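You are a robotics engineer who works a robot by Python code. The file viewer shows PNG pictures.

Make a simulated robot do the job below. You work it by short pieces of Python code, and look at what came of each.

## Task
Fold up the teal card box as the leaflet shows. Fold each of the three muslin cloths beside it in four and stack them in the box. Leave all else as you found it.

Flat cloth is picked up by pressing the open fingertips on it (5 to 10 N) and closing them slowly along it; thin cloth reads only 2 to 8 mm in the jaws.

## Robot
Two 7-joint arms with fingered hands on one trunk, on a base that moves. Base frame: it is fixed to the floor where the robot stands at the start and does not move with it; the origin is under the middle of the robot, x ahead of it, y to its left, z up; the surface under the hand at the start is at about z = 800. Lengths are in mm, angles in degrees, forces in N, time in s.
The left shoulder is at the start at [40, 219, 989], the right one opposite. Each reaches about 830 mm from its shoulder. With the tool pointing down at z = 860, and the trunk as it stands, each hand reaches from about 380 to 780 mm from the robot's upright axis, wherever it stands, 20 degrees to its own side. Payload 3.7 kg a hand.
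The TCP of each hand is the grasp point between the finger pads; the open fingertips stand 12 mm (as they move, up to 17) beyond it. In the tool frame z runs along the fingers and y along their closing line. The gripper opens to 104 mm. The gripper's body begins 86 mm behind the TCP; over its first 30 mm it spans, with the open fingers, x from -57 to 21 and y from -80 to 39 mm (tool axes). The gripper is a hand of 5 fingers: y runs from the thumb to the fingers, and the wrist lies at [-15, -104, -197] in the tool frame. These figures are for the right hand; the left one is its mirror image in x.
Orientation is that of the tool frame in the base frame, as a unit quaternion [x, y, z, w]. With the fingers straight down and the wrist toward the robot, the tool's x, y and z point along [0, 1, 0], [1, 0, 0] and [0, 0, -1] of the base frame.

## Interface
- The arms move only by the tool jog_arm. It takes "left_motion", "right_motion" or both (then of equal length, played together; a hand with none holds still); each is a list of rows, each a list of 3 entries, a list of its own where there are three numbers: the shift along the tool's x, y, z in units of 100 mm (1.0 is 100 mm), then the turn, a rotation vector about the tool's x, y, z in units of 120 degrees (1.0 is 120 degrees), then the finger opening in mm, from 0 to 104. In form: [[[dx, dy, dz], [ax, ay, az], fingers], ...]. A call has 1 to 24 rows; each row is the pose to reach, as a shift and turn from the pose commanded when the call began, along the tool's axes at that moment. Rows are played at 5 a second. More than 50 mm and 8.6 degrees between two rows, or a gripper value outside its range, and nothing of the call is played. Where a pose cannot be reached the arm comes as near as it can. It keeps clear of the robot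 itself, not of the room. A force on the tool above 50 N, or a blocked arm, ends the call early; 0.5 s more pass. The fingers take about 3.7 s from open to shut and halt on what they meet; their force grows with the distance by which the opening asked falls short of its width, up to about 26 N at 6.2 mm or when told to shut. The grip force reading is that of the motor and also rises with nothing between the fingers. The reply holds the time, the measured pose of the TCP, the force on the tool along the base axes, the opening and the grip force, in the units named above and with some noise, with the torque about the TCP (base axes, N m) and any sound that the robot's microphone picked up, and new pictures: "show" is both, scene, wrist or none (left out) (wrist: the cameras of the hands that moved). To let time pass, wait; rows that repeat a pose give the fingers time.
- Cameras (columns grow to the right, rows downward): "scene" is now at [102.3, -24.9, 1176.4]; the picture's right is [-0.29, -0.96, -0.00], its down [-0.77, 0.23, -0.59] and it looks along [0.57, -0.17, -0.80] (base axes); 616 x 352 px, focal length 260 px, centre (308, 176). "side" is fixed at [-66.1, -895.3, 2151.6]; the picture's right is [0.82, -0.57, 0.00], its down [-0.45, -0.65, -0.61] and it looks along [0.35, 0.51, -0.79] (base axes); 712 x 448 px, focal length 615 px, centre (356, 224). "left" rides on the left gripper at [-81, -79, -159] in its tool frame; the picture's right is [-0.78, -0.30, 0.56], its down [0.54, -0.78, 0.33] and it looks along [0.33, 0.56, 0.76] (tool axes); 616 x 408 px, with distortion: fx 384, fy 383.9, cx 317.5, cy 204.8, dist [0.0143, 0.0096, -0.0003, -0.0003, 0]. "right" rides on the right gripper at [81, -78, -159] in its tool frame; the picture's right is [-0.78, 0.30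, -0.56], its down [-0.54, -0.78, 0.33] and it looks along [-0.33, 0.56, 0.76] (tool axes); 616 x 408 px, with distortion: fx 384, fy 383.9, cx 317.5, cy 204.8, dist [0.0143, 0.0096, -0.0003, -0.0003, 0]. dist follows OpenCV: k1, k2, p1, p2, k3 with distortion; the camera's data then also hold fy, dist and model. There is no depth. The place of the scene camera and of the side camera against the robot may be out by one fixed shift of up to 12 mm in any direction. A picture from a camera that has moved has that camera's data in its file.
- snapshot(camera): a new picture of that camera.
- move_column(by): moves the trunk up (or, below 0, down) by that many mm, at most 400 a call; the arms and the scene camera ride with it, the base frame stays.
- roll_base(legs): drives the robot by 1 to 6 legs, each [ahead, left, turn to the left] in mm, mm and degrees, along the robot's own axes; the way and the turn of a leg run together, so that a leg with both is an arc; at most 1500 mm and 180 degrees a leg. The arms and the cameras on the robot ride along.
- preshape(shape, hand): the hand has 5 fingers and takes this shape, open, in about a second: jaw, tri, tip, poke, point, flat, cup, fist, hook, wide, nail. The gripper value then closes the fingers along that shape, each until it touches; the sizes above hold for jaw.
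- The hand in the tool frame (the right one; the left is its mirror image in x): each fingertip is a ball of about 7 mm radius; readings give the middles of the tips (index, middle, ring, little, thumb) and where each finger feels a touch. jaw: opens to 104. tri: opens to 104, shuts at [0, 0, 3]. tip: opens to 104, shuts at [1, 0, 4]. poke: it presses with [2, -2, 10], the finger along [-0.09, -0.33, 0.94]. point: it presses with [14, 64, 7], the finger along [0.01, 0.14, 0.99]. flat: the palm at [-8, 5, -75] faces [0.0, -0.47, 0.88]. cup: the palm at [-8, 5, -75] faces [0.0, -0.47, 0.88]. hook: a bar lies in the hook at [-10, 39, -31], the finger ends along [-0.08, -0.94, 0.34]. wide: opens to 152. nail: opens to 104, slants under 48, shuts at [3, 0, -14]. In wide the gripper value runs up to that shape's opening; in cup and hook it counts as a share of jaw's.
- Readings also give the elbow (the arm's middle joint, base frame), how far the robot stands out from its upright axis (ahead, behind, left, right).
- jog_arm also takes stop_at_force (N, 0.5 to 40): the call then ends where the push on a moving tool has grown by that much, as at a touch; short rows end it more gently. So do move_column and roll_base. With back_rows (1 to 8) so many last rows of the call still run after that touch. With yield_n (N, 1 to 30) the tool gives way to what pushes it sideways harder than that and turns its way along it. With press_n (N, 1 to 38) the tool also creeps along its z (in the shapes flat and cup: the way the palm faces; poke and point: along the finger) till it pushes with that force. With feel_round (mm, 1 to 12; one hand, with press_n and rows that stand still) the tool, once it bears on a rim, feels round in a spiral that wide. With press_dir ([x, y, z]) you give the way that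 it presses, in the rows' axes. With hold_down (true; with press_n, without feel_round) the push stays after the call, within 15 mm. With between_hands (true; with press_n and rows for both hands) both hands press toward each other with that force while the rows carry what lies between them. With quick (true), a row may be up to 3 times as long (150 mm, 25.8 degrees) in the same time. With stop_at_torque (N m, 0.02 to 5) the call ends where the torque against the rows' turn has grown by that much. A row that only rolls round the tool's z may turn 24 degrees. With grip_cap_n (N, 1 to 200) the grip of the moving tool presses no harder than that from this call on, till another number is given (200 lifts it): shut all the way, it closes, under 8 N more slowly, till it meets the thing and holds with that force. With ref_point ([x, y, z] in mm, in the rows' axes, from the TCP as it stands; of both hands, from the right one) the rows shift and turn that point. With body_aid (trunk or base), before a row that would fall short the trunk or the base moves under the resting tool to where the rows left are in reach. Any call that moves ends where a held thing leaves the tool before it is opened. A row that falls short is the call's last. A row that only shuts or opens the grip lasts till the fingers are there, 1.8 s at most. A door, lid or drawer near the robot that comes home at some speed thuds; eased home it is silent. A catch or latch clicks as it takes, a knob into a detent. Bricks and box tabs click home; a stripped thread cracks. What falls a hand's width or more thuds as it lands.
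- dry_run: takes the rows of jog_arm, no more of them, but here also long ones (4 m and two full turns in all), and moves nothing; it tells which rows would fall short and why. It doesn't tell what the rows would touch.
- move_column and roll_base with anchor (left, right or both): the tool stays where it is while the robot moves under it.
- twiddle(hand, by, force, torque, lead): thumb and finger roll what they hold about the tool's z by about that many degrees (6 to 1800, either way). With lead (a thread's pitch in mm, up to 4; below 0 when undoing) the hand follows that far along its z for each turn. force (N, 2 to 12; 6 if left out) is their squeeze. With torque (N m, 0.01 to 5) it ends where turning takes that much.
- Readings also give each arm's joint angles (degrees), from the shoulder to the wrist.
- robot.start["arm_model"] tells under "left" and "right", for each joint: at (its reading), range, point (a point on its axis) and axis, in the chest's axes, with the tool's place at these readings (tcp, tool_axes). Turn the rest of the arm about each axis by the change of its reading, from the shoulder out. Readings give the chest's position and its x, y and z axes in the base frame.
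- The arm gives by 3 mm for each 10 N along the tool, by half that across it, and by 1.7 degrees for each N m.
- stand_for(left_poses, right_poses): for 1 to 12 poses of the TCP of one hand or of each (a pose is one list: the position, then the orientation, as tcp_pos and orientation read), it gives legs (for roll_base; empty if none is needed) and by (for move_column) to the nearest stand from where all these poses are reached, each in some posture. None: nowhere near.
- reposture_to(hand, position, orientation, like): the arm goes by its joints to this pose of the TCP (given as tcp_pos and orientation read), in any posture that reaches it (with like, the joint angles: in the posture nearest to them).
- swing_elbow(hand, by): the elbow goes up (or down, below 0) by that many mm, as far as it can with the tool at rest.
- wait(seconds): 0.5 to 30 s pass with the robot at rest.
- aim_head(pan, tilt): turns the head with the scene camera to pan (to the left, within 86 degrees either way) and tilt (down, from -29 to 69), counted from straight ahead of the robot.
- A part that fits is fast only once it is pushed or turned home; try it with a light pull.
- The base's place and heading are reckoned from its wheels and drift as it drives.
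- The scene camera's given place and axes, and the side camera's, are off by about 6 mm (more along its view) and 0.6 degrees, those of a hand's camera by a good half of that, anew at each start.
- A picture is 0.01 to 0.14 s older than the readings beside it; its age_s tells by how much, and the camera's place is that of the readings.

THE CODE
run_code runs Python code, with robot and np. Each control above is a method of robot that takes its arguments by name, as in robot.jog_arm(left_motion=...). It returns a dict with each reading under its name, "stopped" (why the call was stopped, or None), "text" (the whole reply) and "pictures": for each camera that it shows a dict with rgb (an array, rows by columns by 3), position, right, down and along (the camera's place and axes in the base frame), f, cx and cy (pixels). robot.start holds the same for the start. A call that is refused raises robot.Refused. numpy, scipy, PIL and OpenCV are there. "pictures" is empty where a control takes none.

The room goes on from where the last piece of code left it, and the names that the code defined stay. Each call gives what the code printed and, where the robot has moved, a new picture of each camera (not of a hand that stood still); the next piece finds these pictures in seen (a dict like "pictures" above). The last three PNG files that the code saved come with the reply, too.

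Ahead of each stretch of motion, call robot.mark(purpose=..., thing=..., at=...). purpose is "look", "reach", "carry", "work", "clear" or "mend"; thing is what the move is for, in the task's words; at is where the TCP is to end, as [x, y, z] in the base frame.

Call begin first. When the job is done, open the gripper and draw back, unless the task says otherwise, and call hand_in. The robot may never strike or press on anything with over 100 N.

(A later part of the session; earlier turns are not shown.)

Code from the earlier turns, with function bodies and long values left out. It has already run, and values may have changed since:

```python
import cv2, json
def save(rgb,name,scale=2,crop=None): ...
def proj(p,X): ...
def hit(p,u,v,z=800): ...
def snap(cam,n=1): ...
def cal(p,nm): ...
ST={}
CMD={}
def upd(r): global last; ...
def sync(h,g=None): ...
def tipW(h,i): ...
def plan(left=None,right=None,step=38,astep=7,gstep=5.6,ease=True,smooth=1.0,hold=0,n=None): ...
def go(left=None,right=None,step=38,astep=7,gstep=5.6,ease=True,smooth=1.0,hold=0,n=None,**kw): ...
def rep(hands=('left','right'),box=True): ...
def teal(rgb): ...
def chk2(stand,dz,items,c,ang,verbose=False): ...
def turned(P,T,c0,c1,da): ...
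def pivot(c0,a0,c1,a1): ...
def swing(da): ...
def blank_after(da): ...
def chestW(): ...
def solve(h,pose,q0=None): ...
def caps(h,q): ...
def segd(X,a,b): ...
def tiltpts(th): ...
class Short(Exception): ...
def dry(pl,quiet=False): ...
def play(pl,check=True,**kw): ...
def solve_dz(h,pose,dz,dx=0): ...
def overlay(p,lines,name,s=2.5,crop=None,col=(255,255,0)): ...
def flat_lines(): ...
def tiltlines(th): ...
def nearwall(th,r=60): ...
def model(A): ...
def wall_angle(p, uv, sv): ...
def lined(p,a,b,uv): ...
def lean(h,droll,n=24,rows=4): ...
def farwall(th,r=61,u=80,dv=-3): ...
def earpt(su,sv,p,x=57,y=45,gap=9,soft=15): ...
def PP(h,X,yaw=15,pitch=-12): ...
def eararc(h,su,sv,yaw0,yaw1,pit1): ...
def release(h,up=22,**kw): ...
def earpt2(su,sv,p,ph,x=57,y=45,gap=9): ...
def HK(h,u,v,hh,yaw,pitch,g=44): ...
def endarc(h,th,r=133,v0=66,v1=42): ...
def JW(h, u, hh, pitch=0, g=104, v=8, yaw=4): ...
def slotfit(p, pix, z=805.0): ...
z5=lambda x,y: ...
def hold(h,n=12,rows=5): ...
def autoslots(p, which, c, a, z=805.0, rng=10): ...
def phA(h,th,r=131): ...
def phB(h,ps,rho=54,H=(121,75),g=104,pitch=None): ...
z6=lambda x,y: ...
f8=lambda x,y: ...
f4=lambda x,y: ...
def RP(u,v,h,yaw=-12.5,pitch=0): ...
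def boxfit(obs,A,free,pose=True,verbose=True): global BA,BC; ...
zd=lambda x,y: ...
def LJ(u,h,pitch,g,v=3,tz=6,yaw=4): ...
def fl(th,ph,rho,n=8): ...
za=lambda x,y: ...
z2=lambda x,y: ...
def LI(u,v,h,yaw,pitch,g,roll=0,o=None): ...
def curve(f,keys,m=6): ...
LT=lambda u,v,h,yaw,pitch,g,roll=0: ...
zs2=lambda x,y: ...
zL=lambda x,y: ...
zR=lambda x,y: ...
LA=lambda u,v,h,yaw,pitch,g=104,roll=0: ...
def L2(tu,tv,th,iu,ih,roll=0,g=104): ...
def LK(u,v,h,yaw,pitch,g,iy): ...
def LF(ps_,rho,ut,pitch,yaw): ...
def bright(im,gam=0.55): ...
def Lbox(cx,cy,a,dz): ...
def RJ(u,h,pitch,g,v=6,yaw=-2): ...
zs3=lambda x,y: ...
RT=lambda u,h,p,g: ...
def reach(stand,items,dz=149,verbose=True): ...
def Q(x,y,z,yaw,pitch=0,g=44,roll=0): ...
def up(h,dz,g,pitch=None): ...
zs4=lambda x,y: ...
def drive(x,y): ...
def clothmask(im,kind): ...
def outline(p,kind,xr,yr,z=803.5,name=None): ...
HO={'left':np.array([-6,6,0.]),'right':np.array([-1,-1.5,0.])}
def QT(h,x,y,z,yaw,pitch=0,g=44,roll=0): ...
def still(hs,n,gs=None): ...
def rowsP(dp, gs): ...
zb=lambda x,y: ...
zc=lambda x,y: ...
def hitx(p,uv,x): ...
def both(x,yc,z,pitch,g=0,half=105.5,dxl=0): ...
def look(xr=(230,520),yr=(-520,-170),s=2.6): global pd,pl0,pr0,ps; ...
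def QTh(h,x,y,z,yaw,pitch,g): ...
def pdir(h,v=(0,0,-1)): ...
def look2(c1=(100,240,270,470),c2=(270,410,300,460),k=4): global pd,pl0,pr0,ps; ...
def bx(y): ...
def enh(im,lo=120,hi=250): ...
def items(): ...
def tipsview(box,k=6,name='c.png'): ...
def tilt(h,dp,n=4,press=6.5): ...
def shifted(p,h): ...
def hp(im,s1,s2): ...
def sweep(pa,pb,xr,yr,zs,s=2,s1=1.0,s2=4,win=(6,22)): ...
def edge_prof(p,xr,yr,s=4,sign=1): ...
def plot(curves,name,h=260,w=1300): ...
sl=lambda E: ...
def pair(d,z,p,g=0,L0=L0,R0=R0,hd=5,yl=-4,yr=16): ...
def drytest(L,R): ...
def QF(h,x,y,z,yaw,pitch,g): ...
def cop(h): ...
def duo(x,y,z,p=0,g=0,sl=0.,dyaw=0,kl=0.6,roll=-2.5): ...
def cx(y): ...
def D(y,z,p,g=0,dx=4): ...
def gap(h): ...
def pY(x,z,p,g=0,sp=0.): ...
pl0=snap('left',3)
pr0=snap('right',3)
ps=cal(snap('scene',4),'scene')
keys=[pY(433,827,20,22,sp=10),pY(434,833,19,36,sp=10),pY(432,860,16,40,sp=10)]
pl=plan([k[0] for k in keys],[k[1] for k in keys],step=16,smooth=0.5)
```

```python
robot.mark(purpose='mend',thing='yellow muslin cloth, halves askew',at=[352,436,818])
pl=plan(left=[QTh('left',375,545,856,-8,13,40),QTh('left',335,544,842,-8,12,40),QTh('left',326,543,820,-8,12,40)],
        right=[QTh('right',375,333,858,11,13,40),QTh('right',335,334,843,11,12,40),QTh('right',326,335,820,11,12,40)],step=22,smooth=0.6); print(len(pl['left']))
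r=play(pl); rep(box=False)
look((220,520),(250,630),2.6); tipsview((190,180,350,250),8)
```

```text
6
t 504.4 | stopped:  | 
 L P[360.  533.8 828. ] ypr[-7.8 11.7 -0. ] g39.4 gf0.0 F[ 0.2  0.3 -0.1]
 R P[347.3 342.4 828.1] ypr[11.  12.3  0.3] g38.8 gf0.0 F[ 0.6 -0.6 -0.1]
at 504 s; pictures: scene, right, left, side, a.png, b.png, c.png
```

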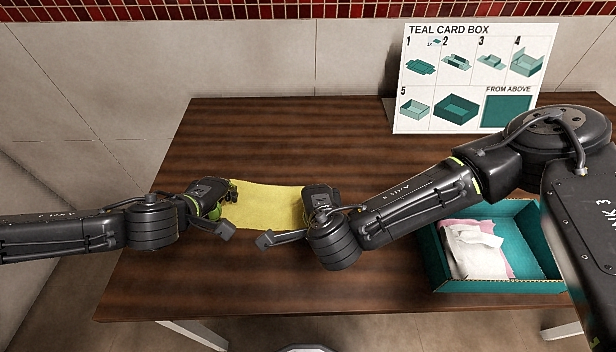

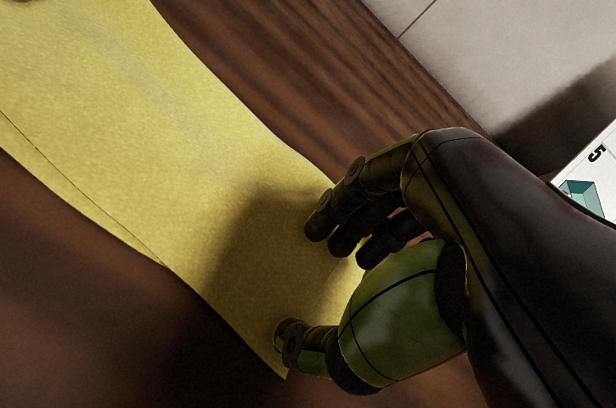

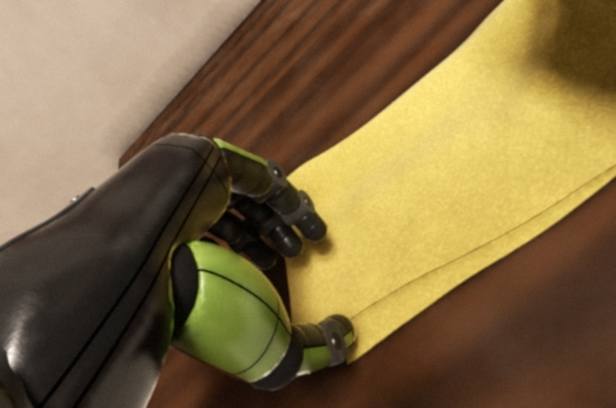

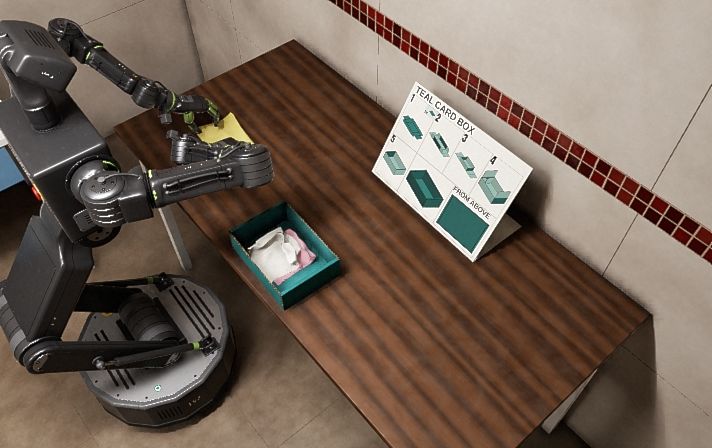

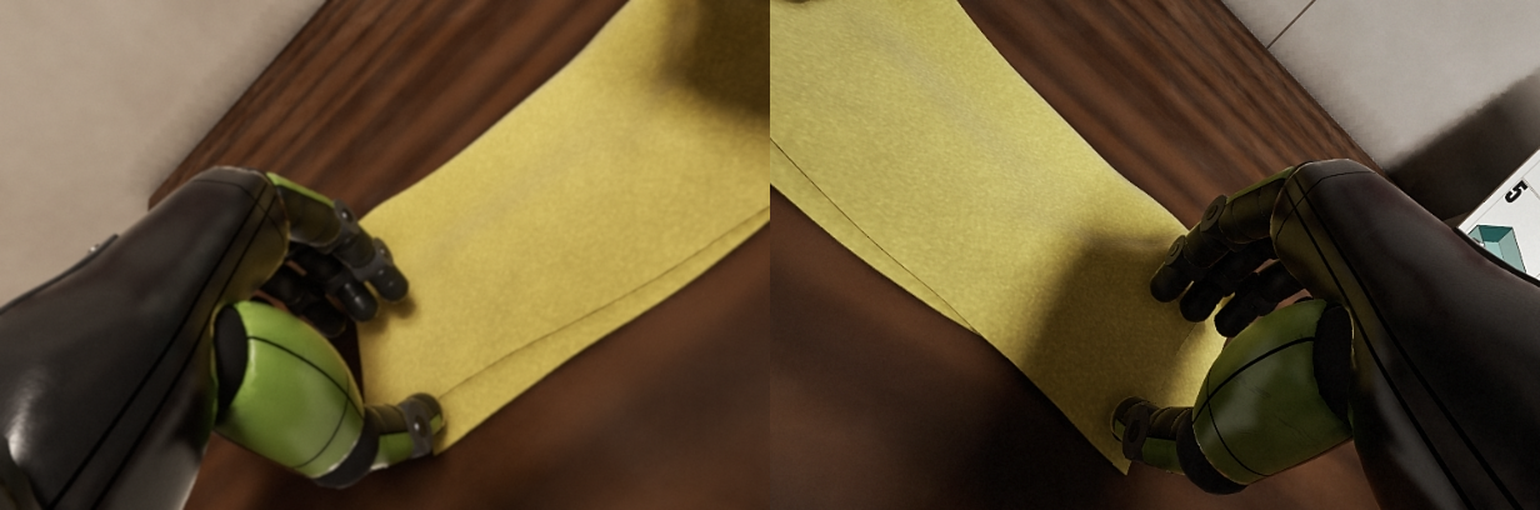

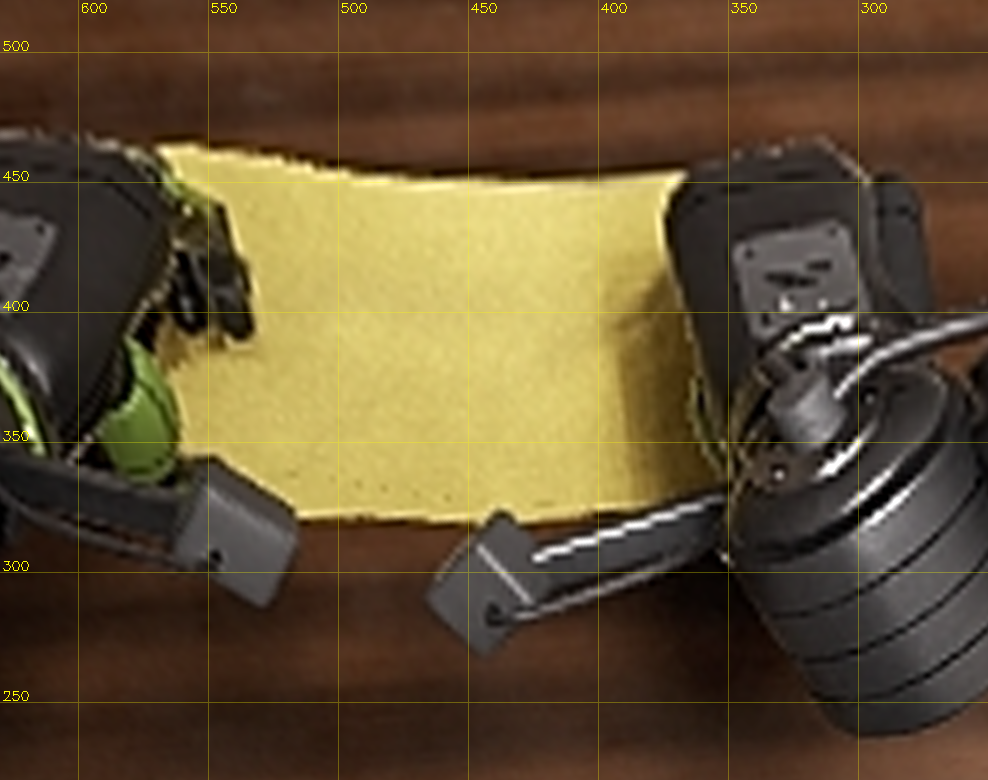

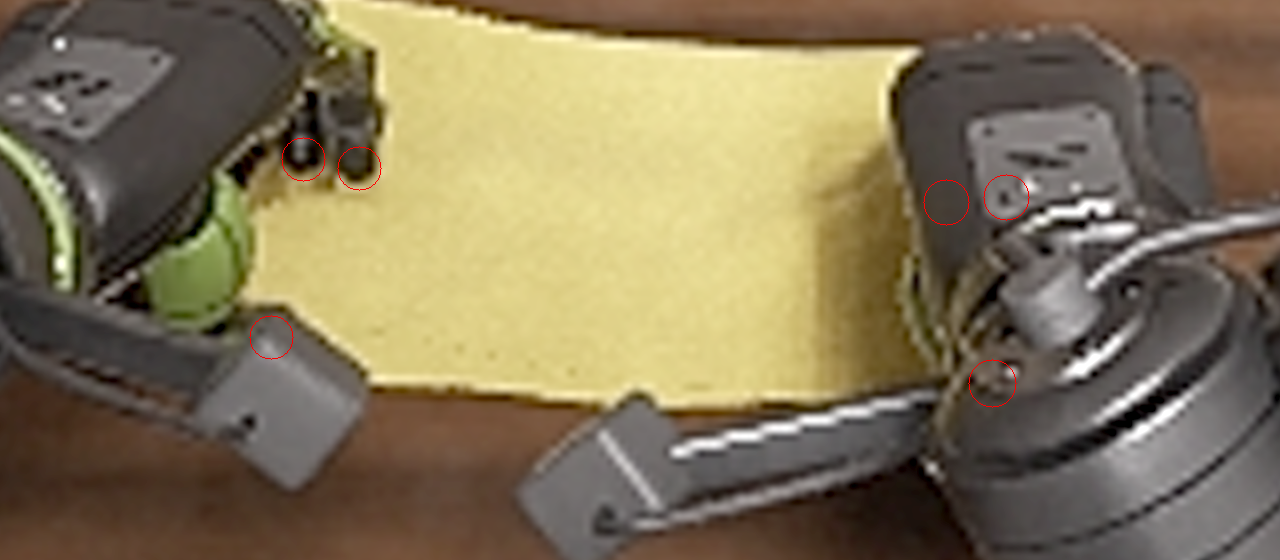

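```python
L=shifted(cal(pl0,'left') if 0 else pl0,'left'); R=shifted(cal(pr0,'right'),'right'); R2=shifted(pr0,'right')
print('LL corner',hit(L,347,365,804),'upper edge',hit(L,354,317,807),hit(L,400,290,807),'lower edge',hit(L,400,330,804))
print('UR corner',hit(R,286,379,804),hit(R2,286,379,804),'edge',hit(R,230,325,804))
for h in ST: print(h,(tipW(h,4)+HO[h]).round(1))
def marks(p,pts,crop,k=5):
    im=cv2.resize(bright(p['rgb'],0.7),None,fx=k,fy=k,interpolation=cv2.INTER_CUBIC).copy()
    for q,r_ in pts:
        u,v=proj(p,np.array(q,float)); d=np.linalg.norm(np.array(q)-p['position']); cv2.circle(im,(int((u+.5)*k),int((v+.5)*k)),max(2,int(r_*384/d*k)),(255,0,0),1)
    return im[crop[1]*k:crop[3]*k,crop[0]*k:crop[2]*k]
tl=tipW('left',4)+HO['left']; tr=tipW('right',4)+HO['right']
save(np.hstack([marks(L,[(tl,7),([tl[0],tl[1],805],1)],(280,270,430,400)),marks(R,[(tr,7),([tr[0],tr[1],805],1)],(200,270,350,400))]),'a.png',1)
```

```text
LL corner [318.6 552.9 804. ] upper edge [335.8 538.5 807. ] [332.9 511.  807. ] lower edge [318.  521.1 804. ]
UR corner [316.3 321.6 804. ] [313.2 322.7 804. ] edge [320.7 358.1 804. ]
left [325.8 542.6 819.5]
right [325.9 335.7 819. ]
at 504 s; pictures: a.png
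```

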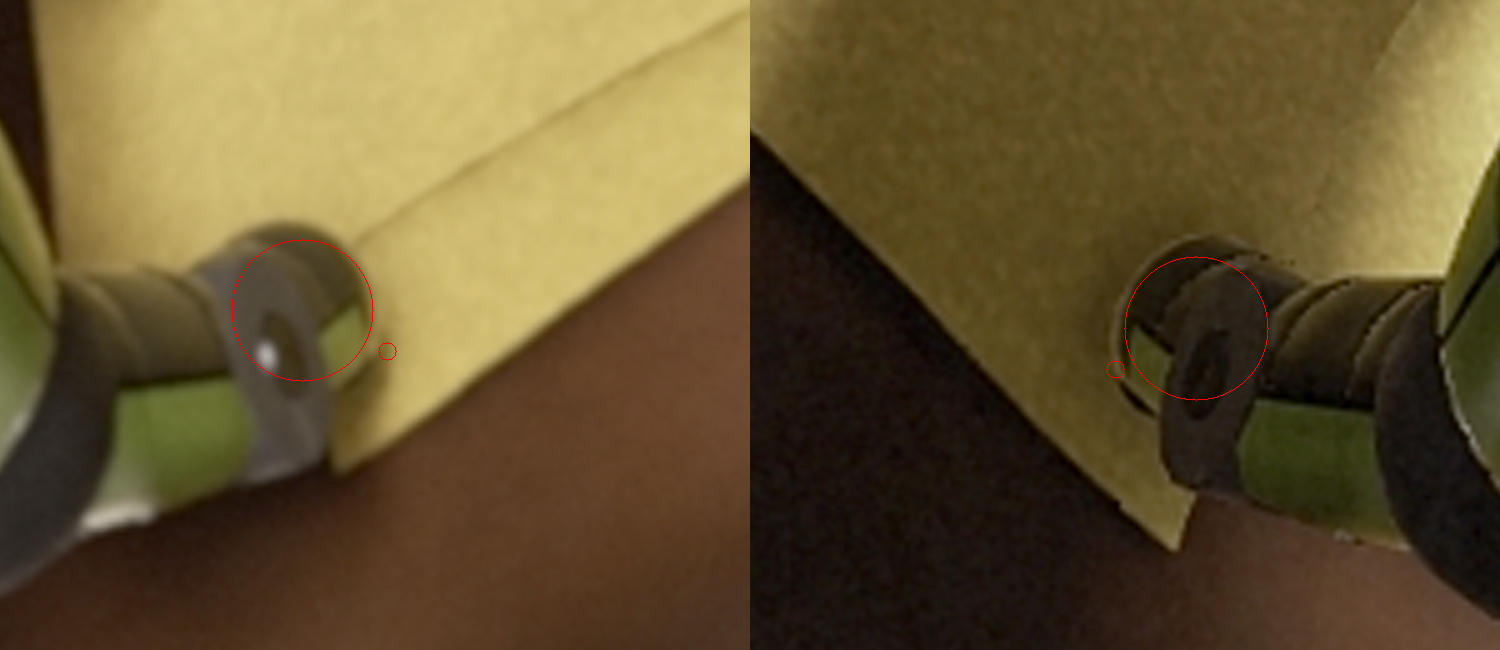

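```python
go(left=[QTh('left',323.5,546,814,-8,12,40)],right=[QTh('right',322,330,814,11,12,40)],step=10)
r=upd(robot.jog_arm(**still(('left','right'),5),press_n=3.5,press_dir=pdir('left')))
for h in ST: sync(h,40)
rep(box=False); print(tipW('left',4)+HO['left'],tipW('right',4)+HO['right'])
ok=all(ST[h]['F'][2]>2 for h in ST)
if ok:
    ts=(.1,.25,.45,.65,.82,.94,1,1)
    pl={'left':[(CMD['left'][0]+np.array([5,14.5,0])*t,CMD['left'][1],40) for t in ts],'right':[(CMD['right'][0]+np.array([7,-15.5,0])*t,CMD['right'][1],40) for t in ts]}
    play(pl,press_n=3.5,press_dir=pdir('left')); rep(box=False); print(tipW('left',4)+HO['left'],tipW('right',4)+HO['right'])
look((220,520),(250,630),2.6)
```

```text
t 506.4 | stopped:  | left_mean force: [0.05, 0.2, 1.64] / left_touch: [-, -, -, -, [-3.2, -31.2, 12.4]] / right_mean force: [0.45, -0.68, 1.79]
 L P[356.6 537.  818.5] ypr[-7.9 11.7 -0.2] g39.6 gf0.1 F[-0.5  0.6  5.2]
 R P[343.  336.8 818.8] ypr[10.9 12.3  0.5] g40.1 gf0.2 F[ 0.4 -0.8  3.2]
[323.3 544.4 809.3] [322.2 330.3 810. ]
t 508.5 | stopped:  | left_touch: [-, -, -, -, [-2.8, -31.1, 11.8]] / right_touch: [-, -, -, -, [2.1, -32.2, 12.2]]
 L P[361.7 551.4 818.9] ypr[-7.8 11.6 -0.1] g40.0 gf0.1 F[-0.1 -0.9  2.7]
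 R P[349.7 322.2 818.9] ypr[10.9 12.1 -0. ] g40.5 gf0.0 F[0.4 0.3 3.7]
[327.2 558.9 810. ] [327.9 314.9 809.7]
at 509 s; pictures: scene, right, left, side, a.png, b.png, c.png
```

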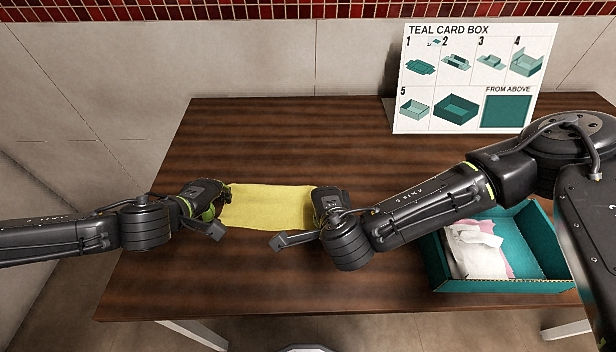

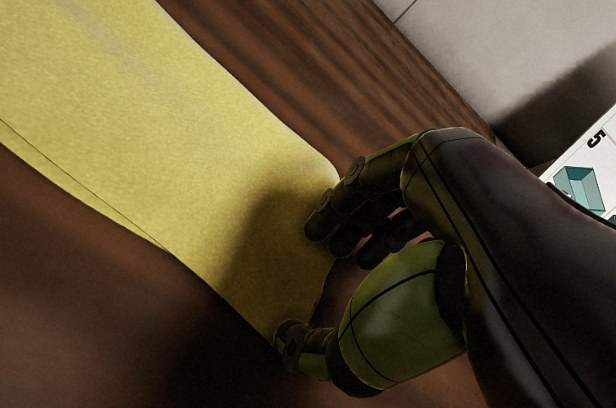

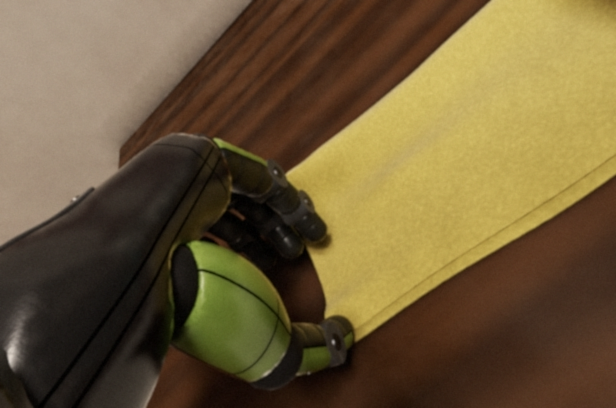

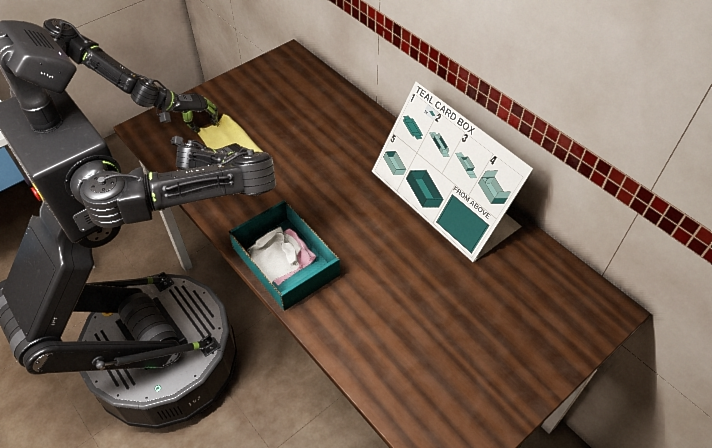

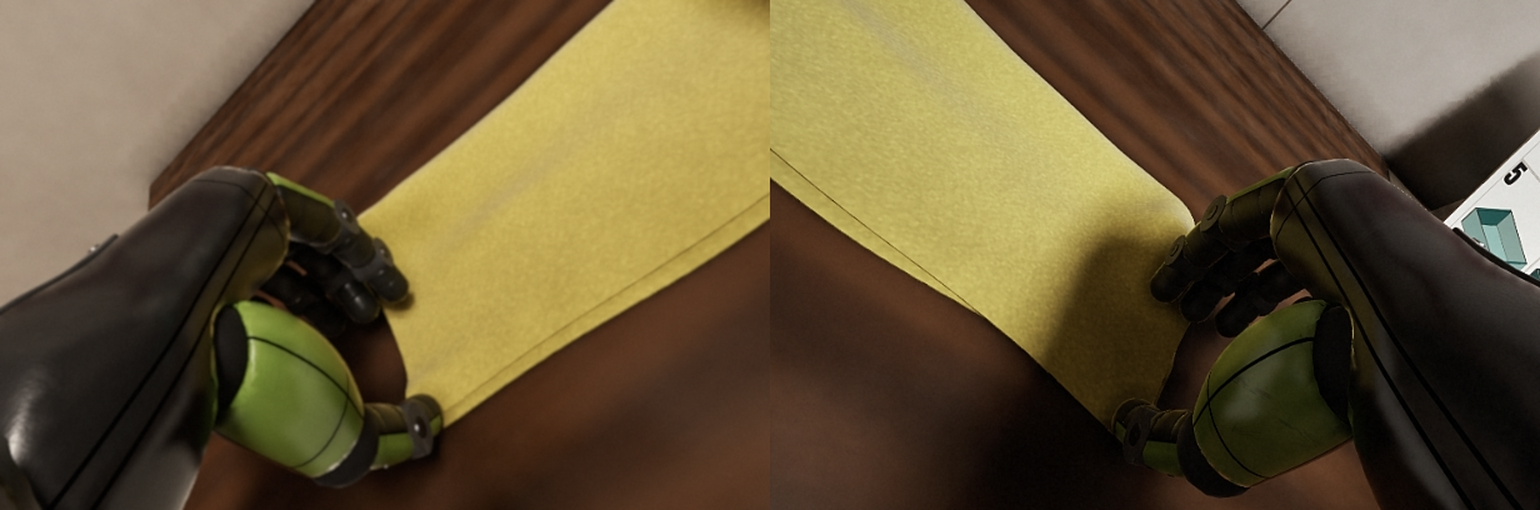

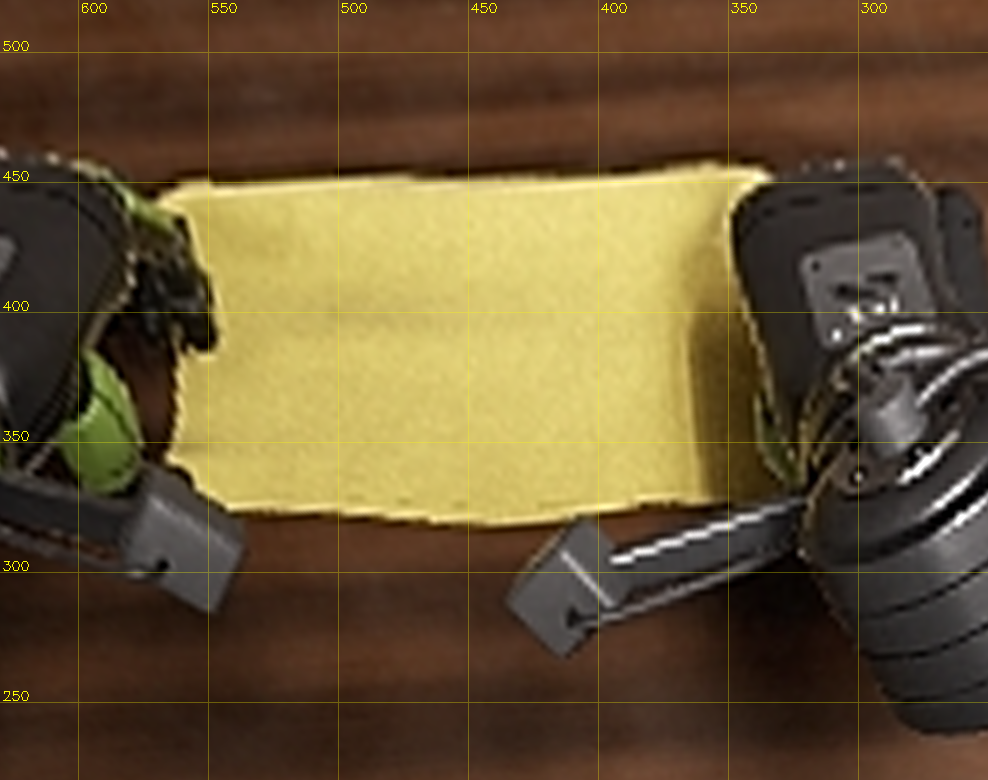

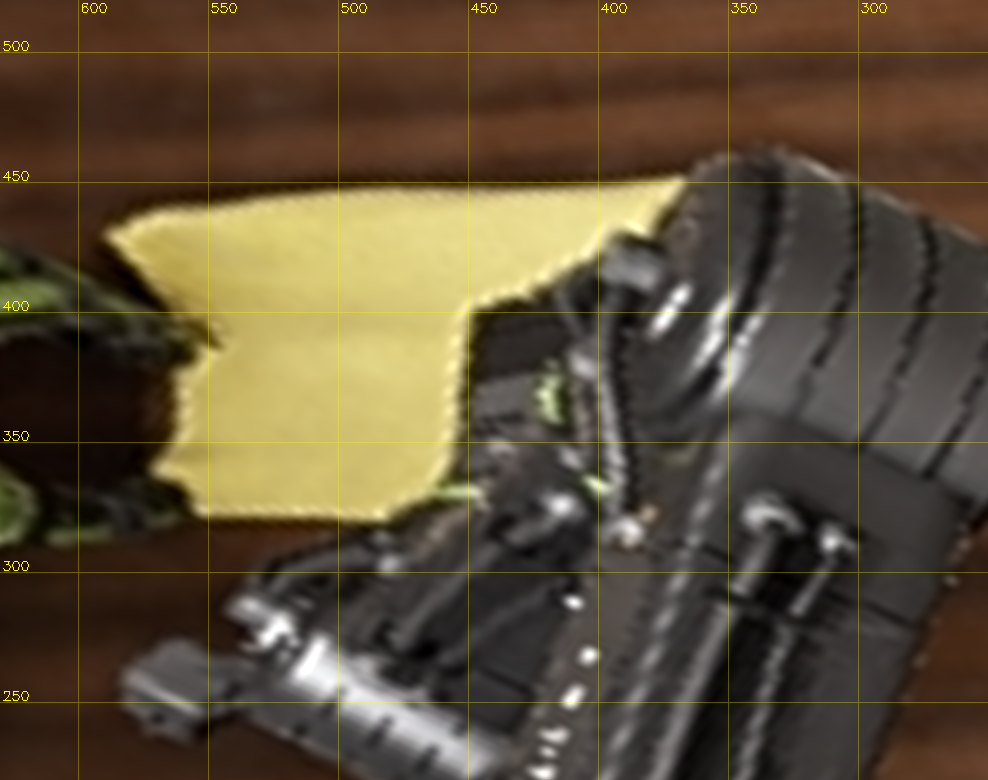

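```python
robot.mark(purpose='reach',thing='yellow muslin cloth, midline of the doubled strip',at=[380,437,850])
for h in ST: sync(h,40)
L=CMD['left'];R=CMD['right']
pl=plan(left=[(L[0]+[0,0,24],L[1],40),QT('left',400,552,866,-45,5,46),QT('left',430,506,864,-87,0,50)],
        right=[(R[0]+[0,0,24],R[1],40),QT('right',346,330,866,50,5,46),QT('right',338,356,864,93,0,50)],step=26,smooth=0.6); print(len(pl['left']))
pl2={'left':pl['left']+[QT('left',429,443,850,-88,0.5,50),QT('left',425,438,815,-88,0.8,50)],'right':pl['right']+[QT('right',336,431,848,92,0,50),QT('right',337,436,815,92,0,50)]}
ok=dry(pl2)
if ok:
    play(pl); rep(box=False)
    look((240,520),(260,630),2.7); tipsview((190,150,360,250),8)
```

```text
14
dry: every row is in reach
t 512.1 | stopped:  | 
 L P[437.2 502.3 862.6] ypr[-86.9   0.    0.2] g48.5 gf0.0 F[0. 0. 0.]
 R P[334.6 356.1 862.5] ypr[92.9  0.1 -0.1] g48.6 gf0.0 F[ 0.6 -0.7 -0.5]
at 512 s; pictures: scene, right, left, side, a.png, b.png, c.png
```

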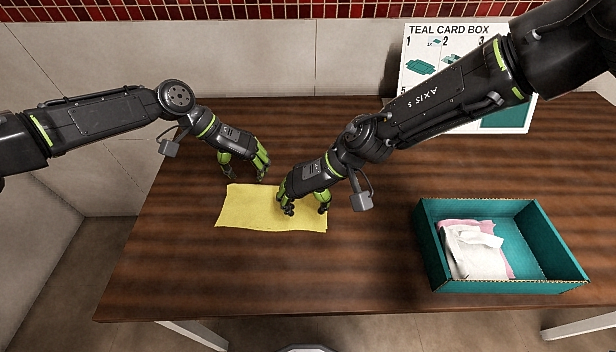

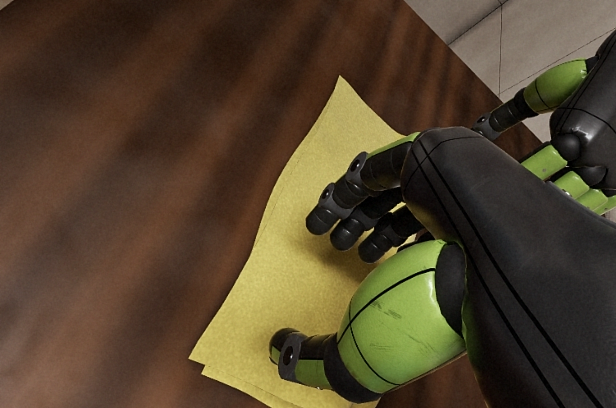

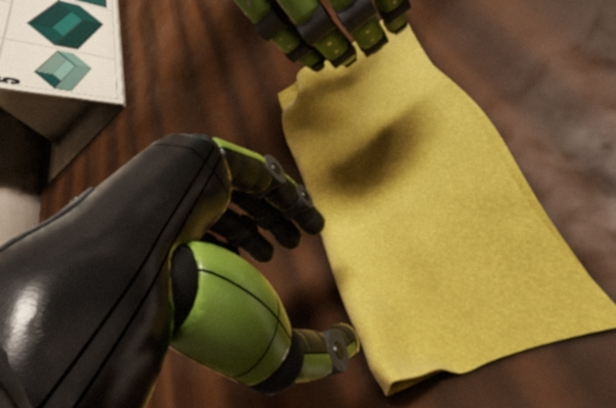

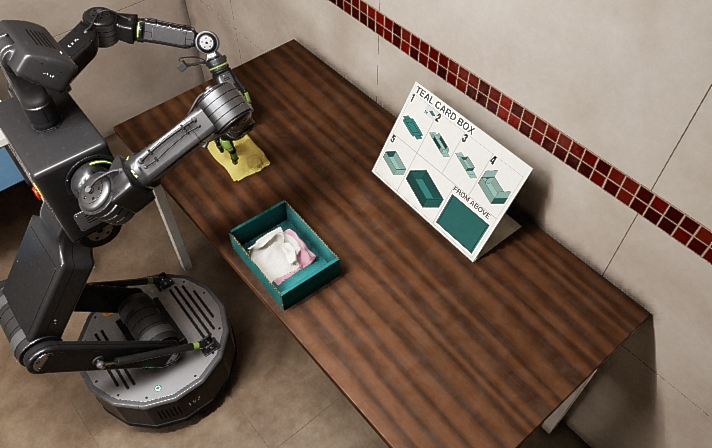

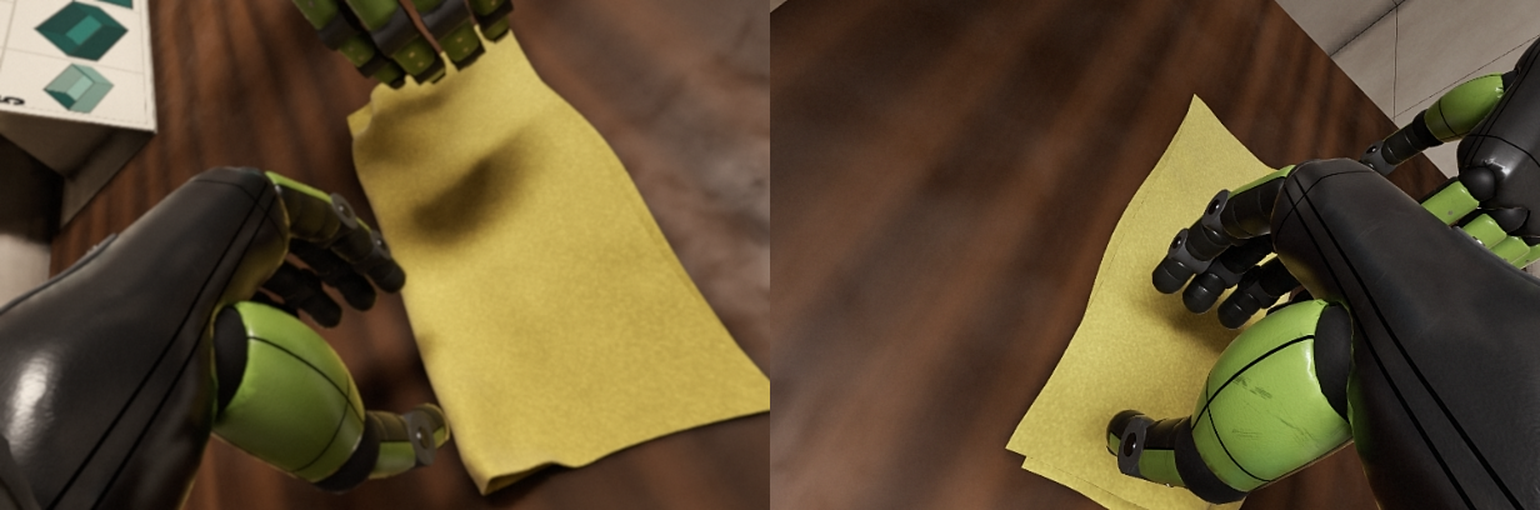

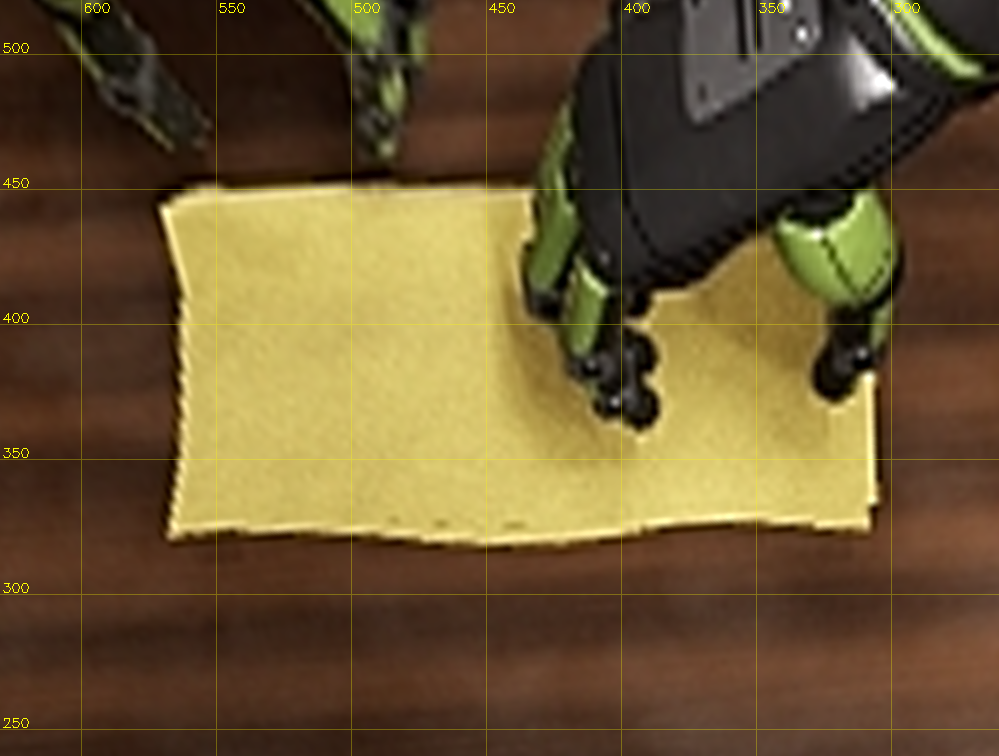

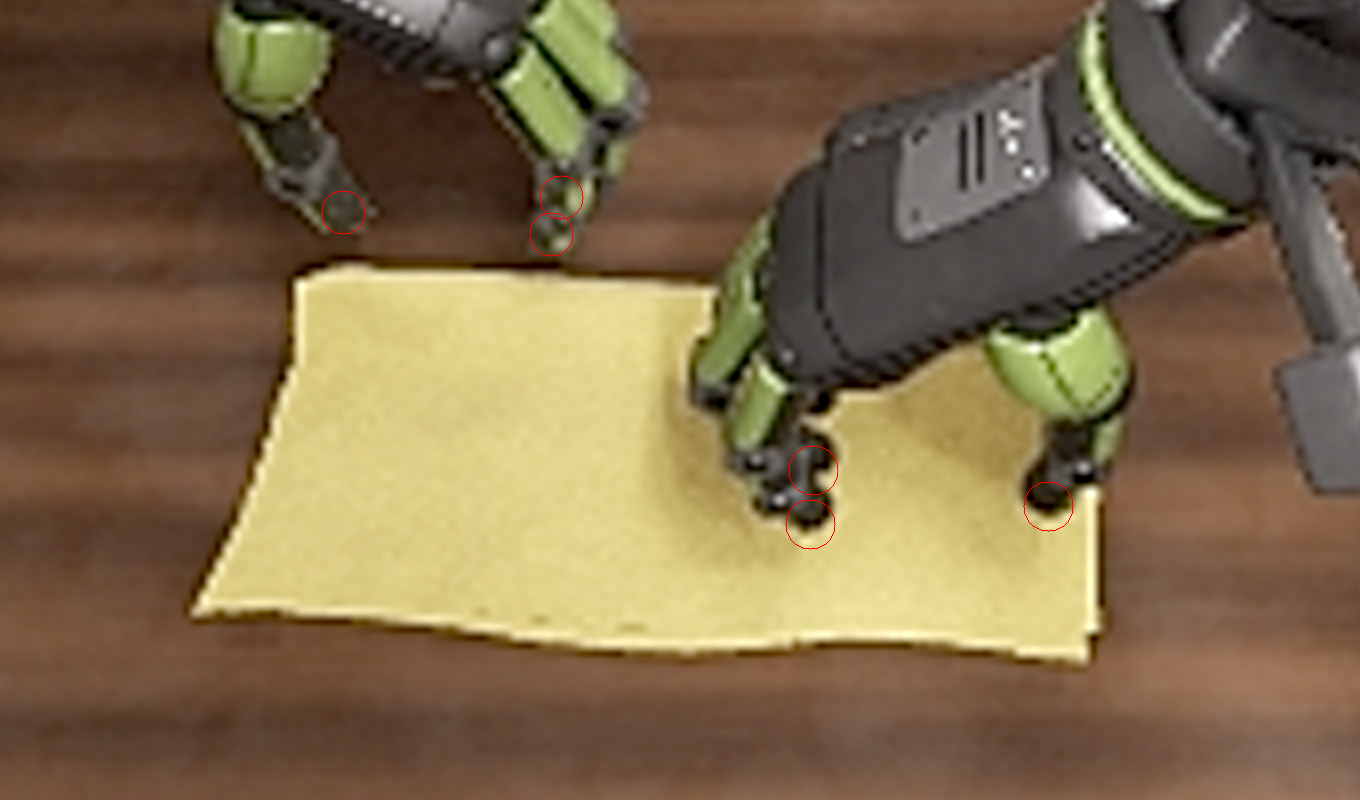

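```python
HO['right']=np.array([6,-1.5,0.])
robot.mark(purpose='reach',thing='yellow muslin cloth, midline of the doubled strip',at=[380,436,815])
pl=plan(left=[QT('left',428,441,850,-89,0.3,50),QT('left',423.5,436,823,-89,0.2,50)],right=[QT('right',335,431,848,91,0.4,50),QT('right',336,437,822,91,0.8,50)],step=16,smooth=0.6)
play(pl,stop_at_force=6); rep(box=False)
M0={h:ST[h]['M'].copy() for h in ST}; F0={h:ST[h]['F'].copy() for h in ST}
look((240,520),(260,630),2.7); tipsview((190,150,360,250),8)
```

```text
t 516.5 | stopped:  | 
 L P[431.6 433.  821.7] ypr[-88.7   0.1   0.5] g48.5 gf0.0 F[0.6 0.  0.3]
 R P[330.4 437.3 820.3] ypr[91.3  0.6 -0. ] g48.6 gf0.0 F[ 0.4 -0.6 -0.2]
at 517 s; pictures: scene, right, left, side, a.png, b.png, c.png
```

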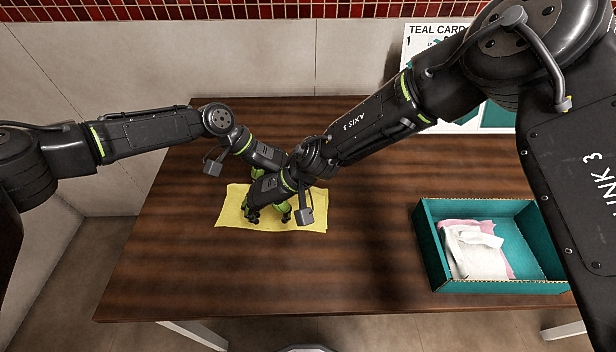

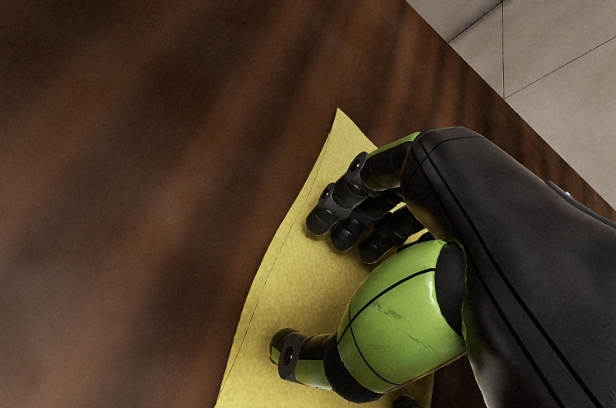

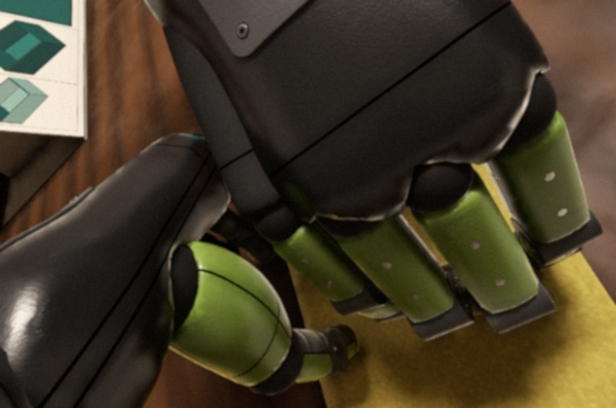

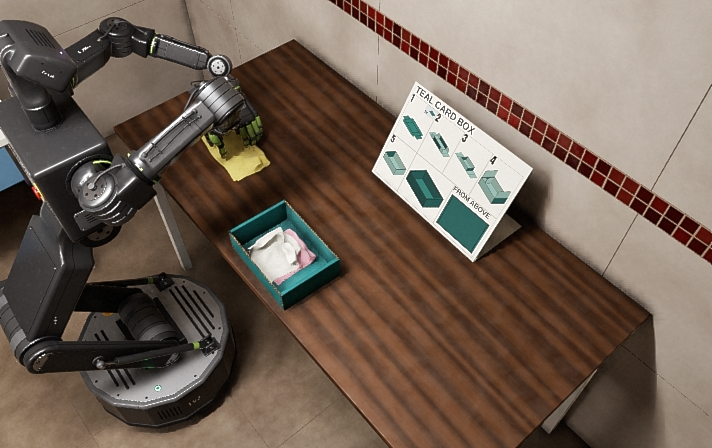

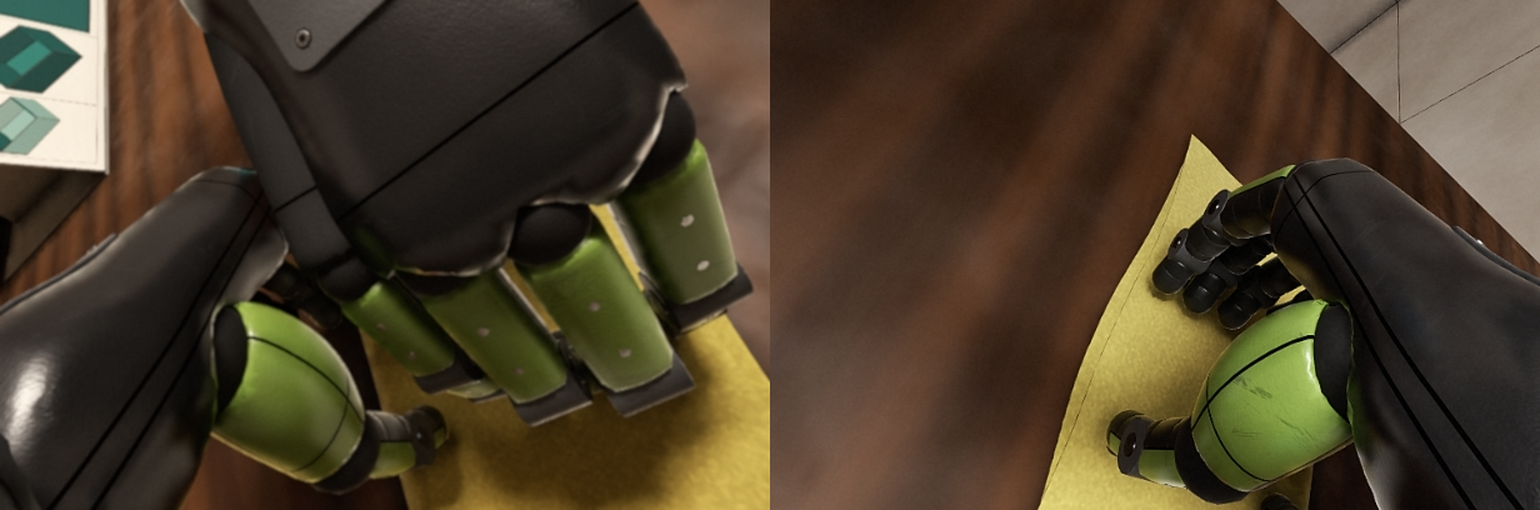

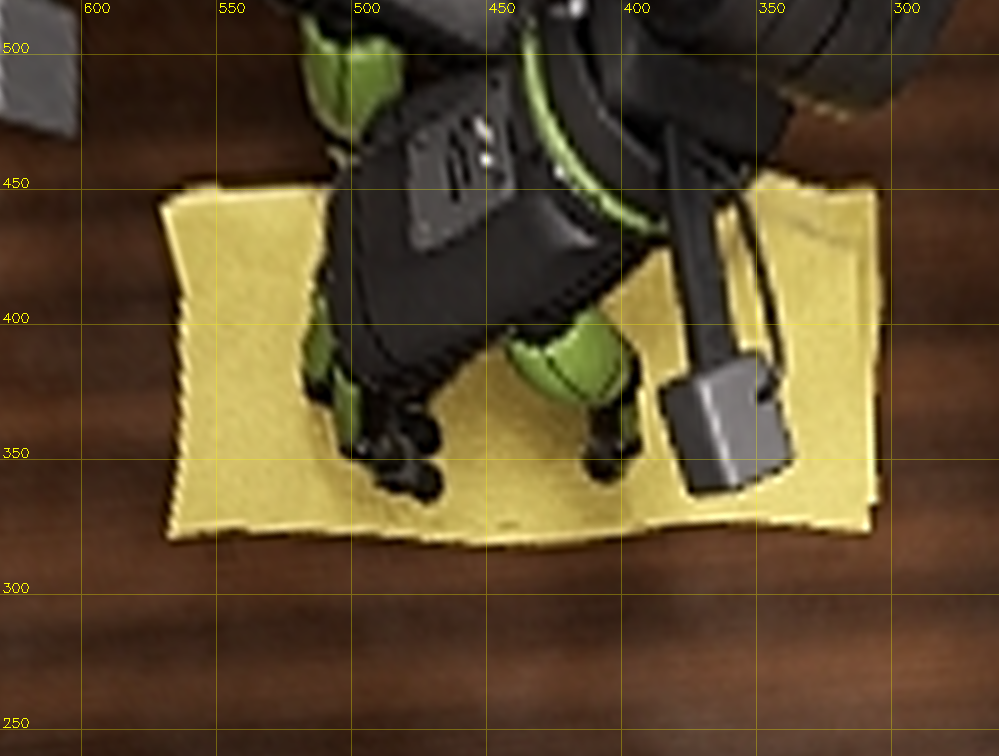

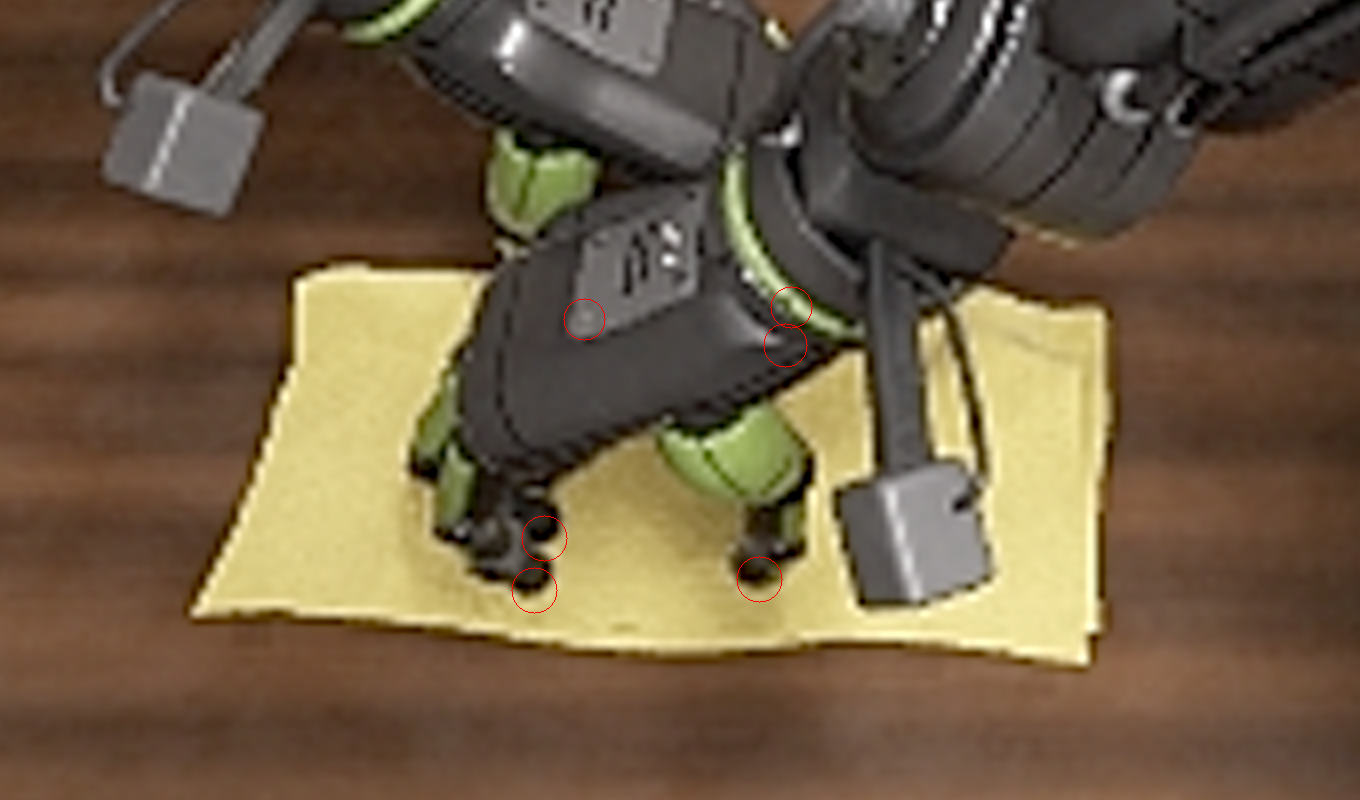

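```python
r=upd(robot.jog_arm(**still(('left','right'),7),press_n=9))
for h in ST: sync(h,50)
rep(box=False); print(cop('left'),cop('right'))
for h in ST: print(h,[ (tipW(h,i)+HO[h]).round(1) for i in (0,1,4)])
```

```text
t 518.5 | stopped:  | left_mean force: [-0.11, 0.99, 5.98] / right_mean force: [0.39, -1.46, 5.61]
 L P[431.8 430.9 813.3] ypr[-88.9   0.5   0.6] g49.0 gf0.1 F[-0.5  2.4 10. ]
 R P[331.  438.7 811.4] ypr[91.1  1.3 -0.1] g49.0 gf0.1 F[ 0.5 -2.8  8.6]
(22.7, -0.5, array([-1.1,  2.4,  9.7])) (4.7, 10.1, array([ 0.1, -2.2,  8.8]))
left [array([419.7, 403.5, 809.9]), array([435.7, 403.3, 808.4]), array([423.7, 467.8, 810.1])]
right [array([330.2, 468.6, 808.1]), array([347.5, 469.2, 807.7]), array([338. , 404.6, 807.7])]
at 518 s; pictures: scene, right, left, side
```

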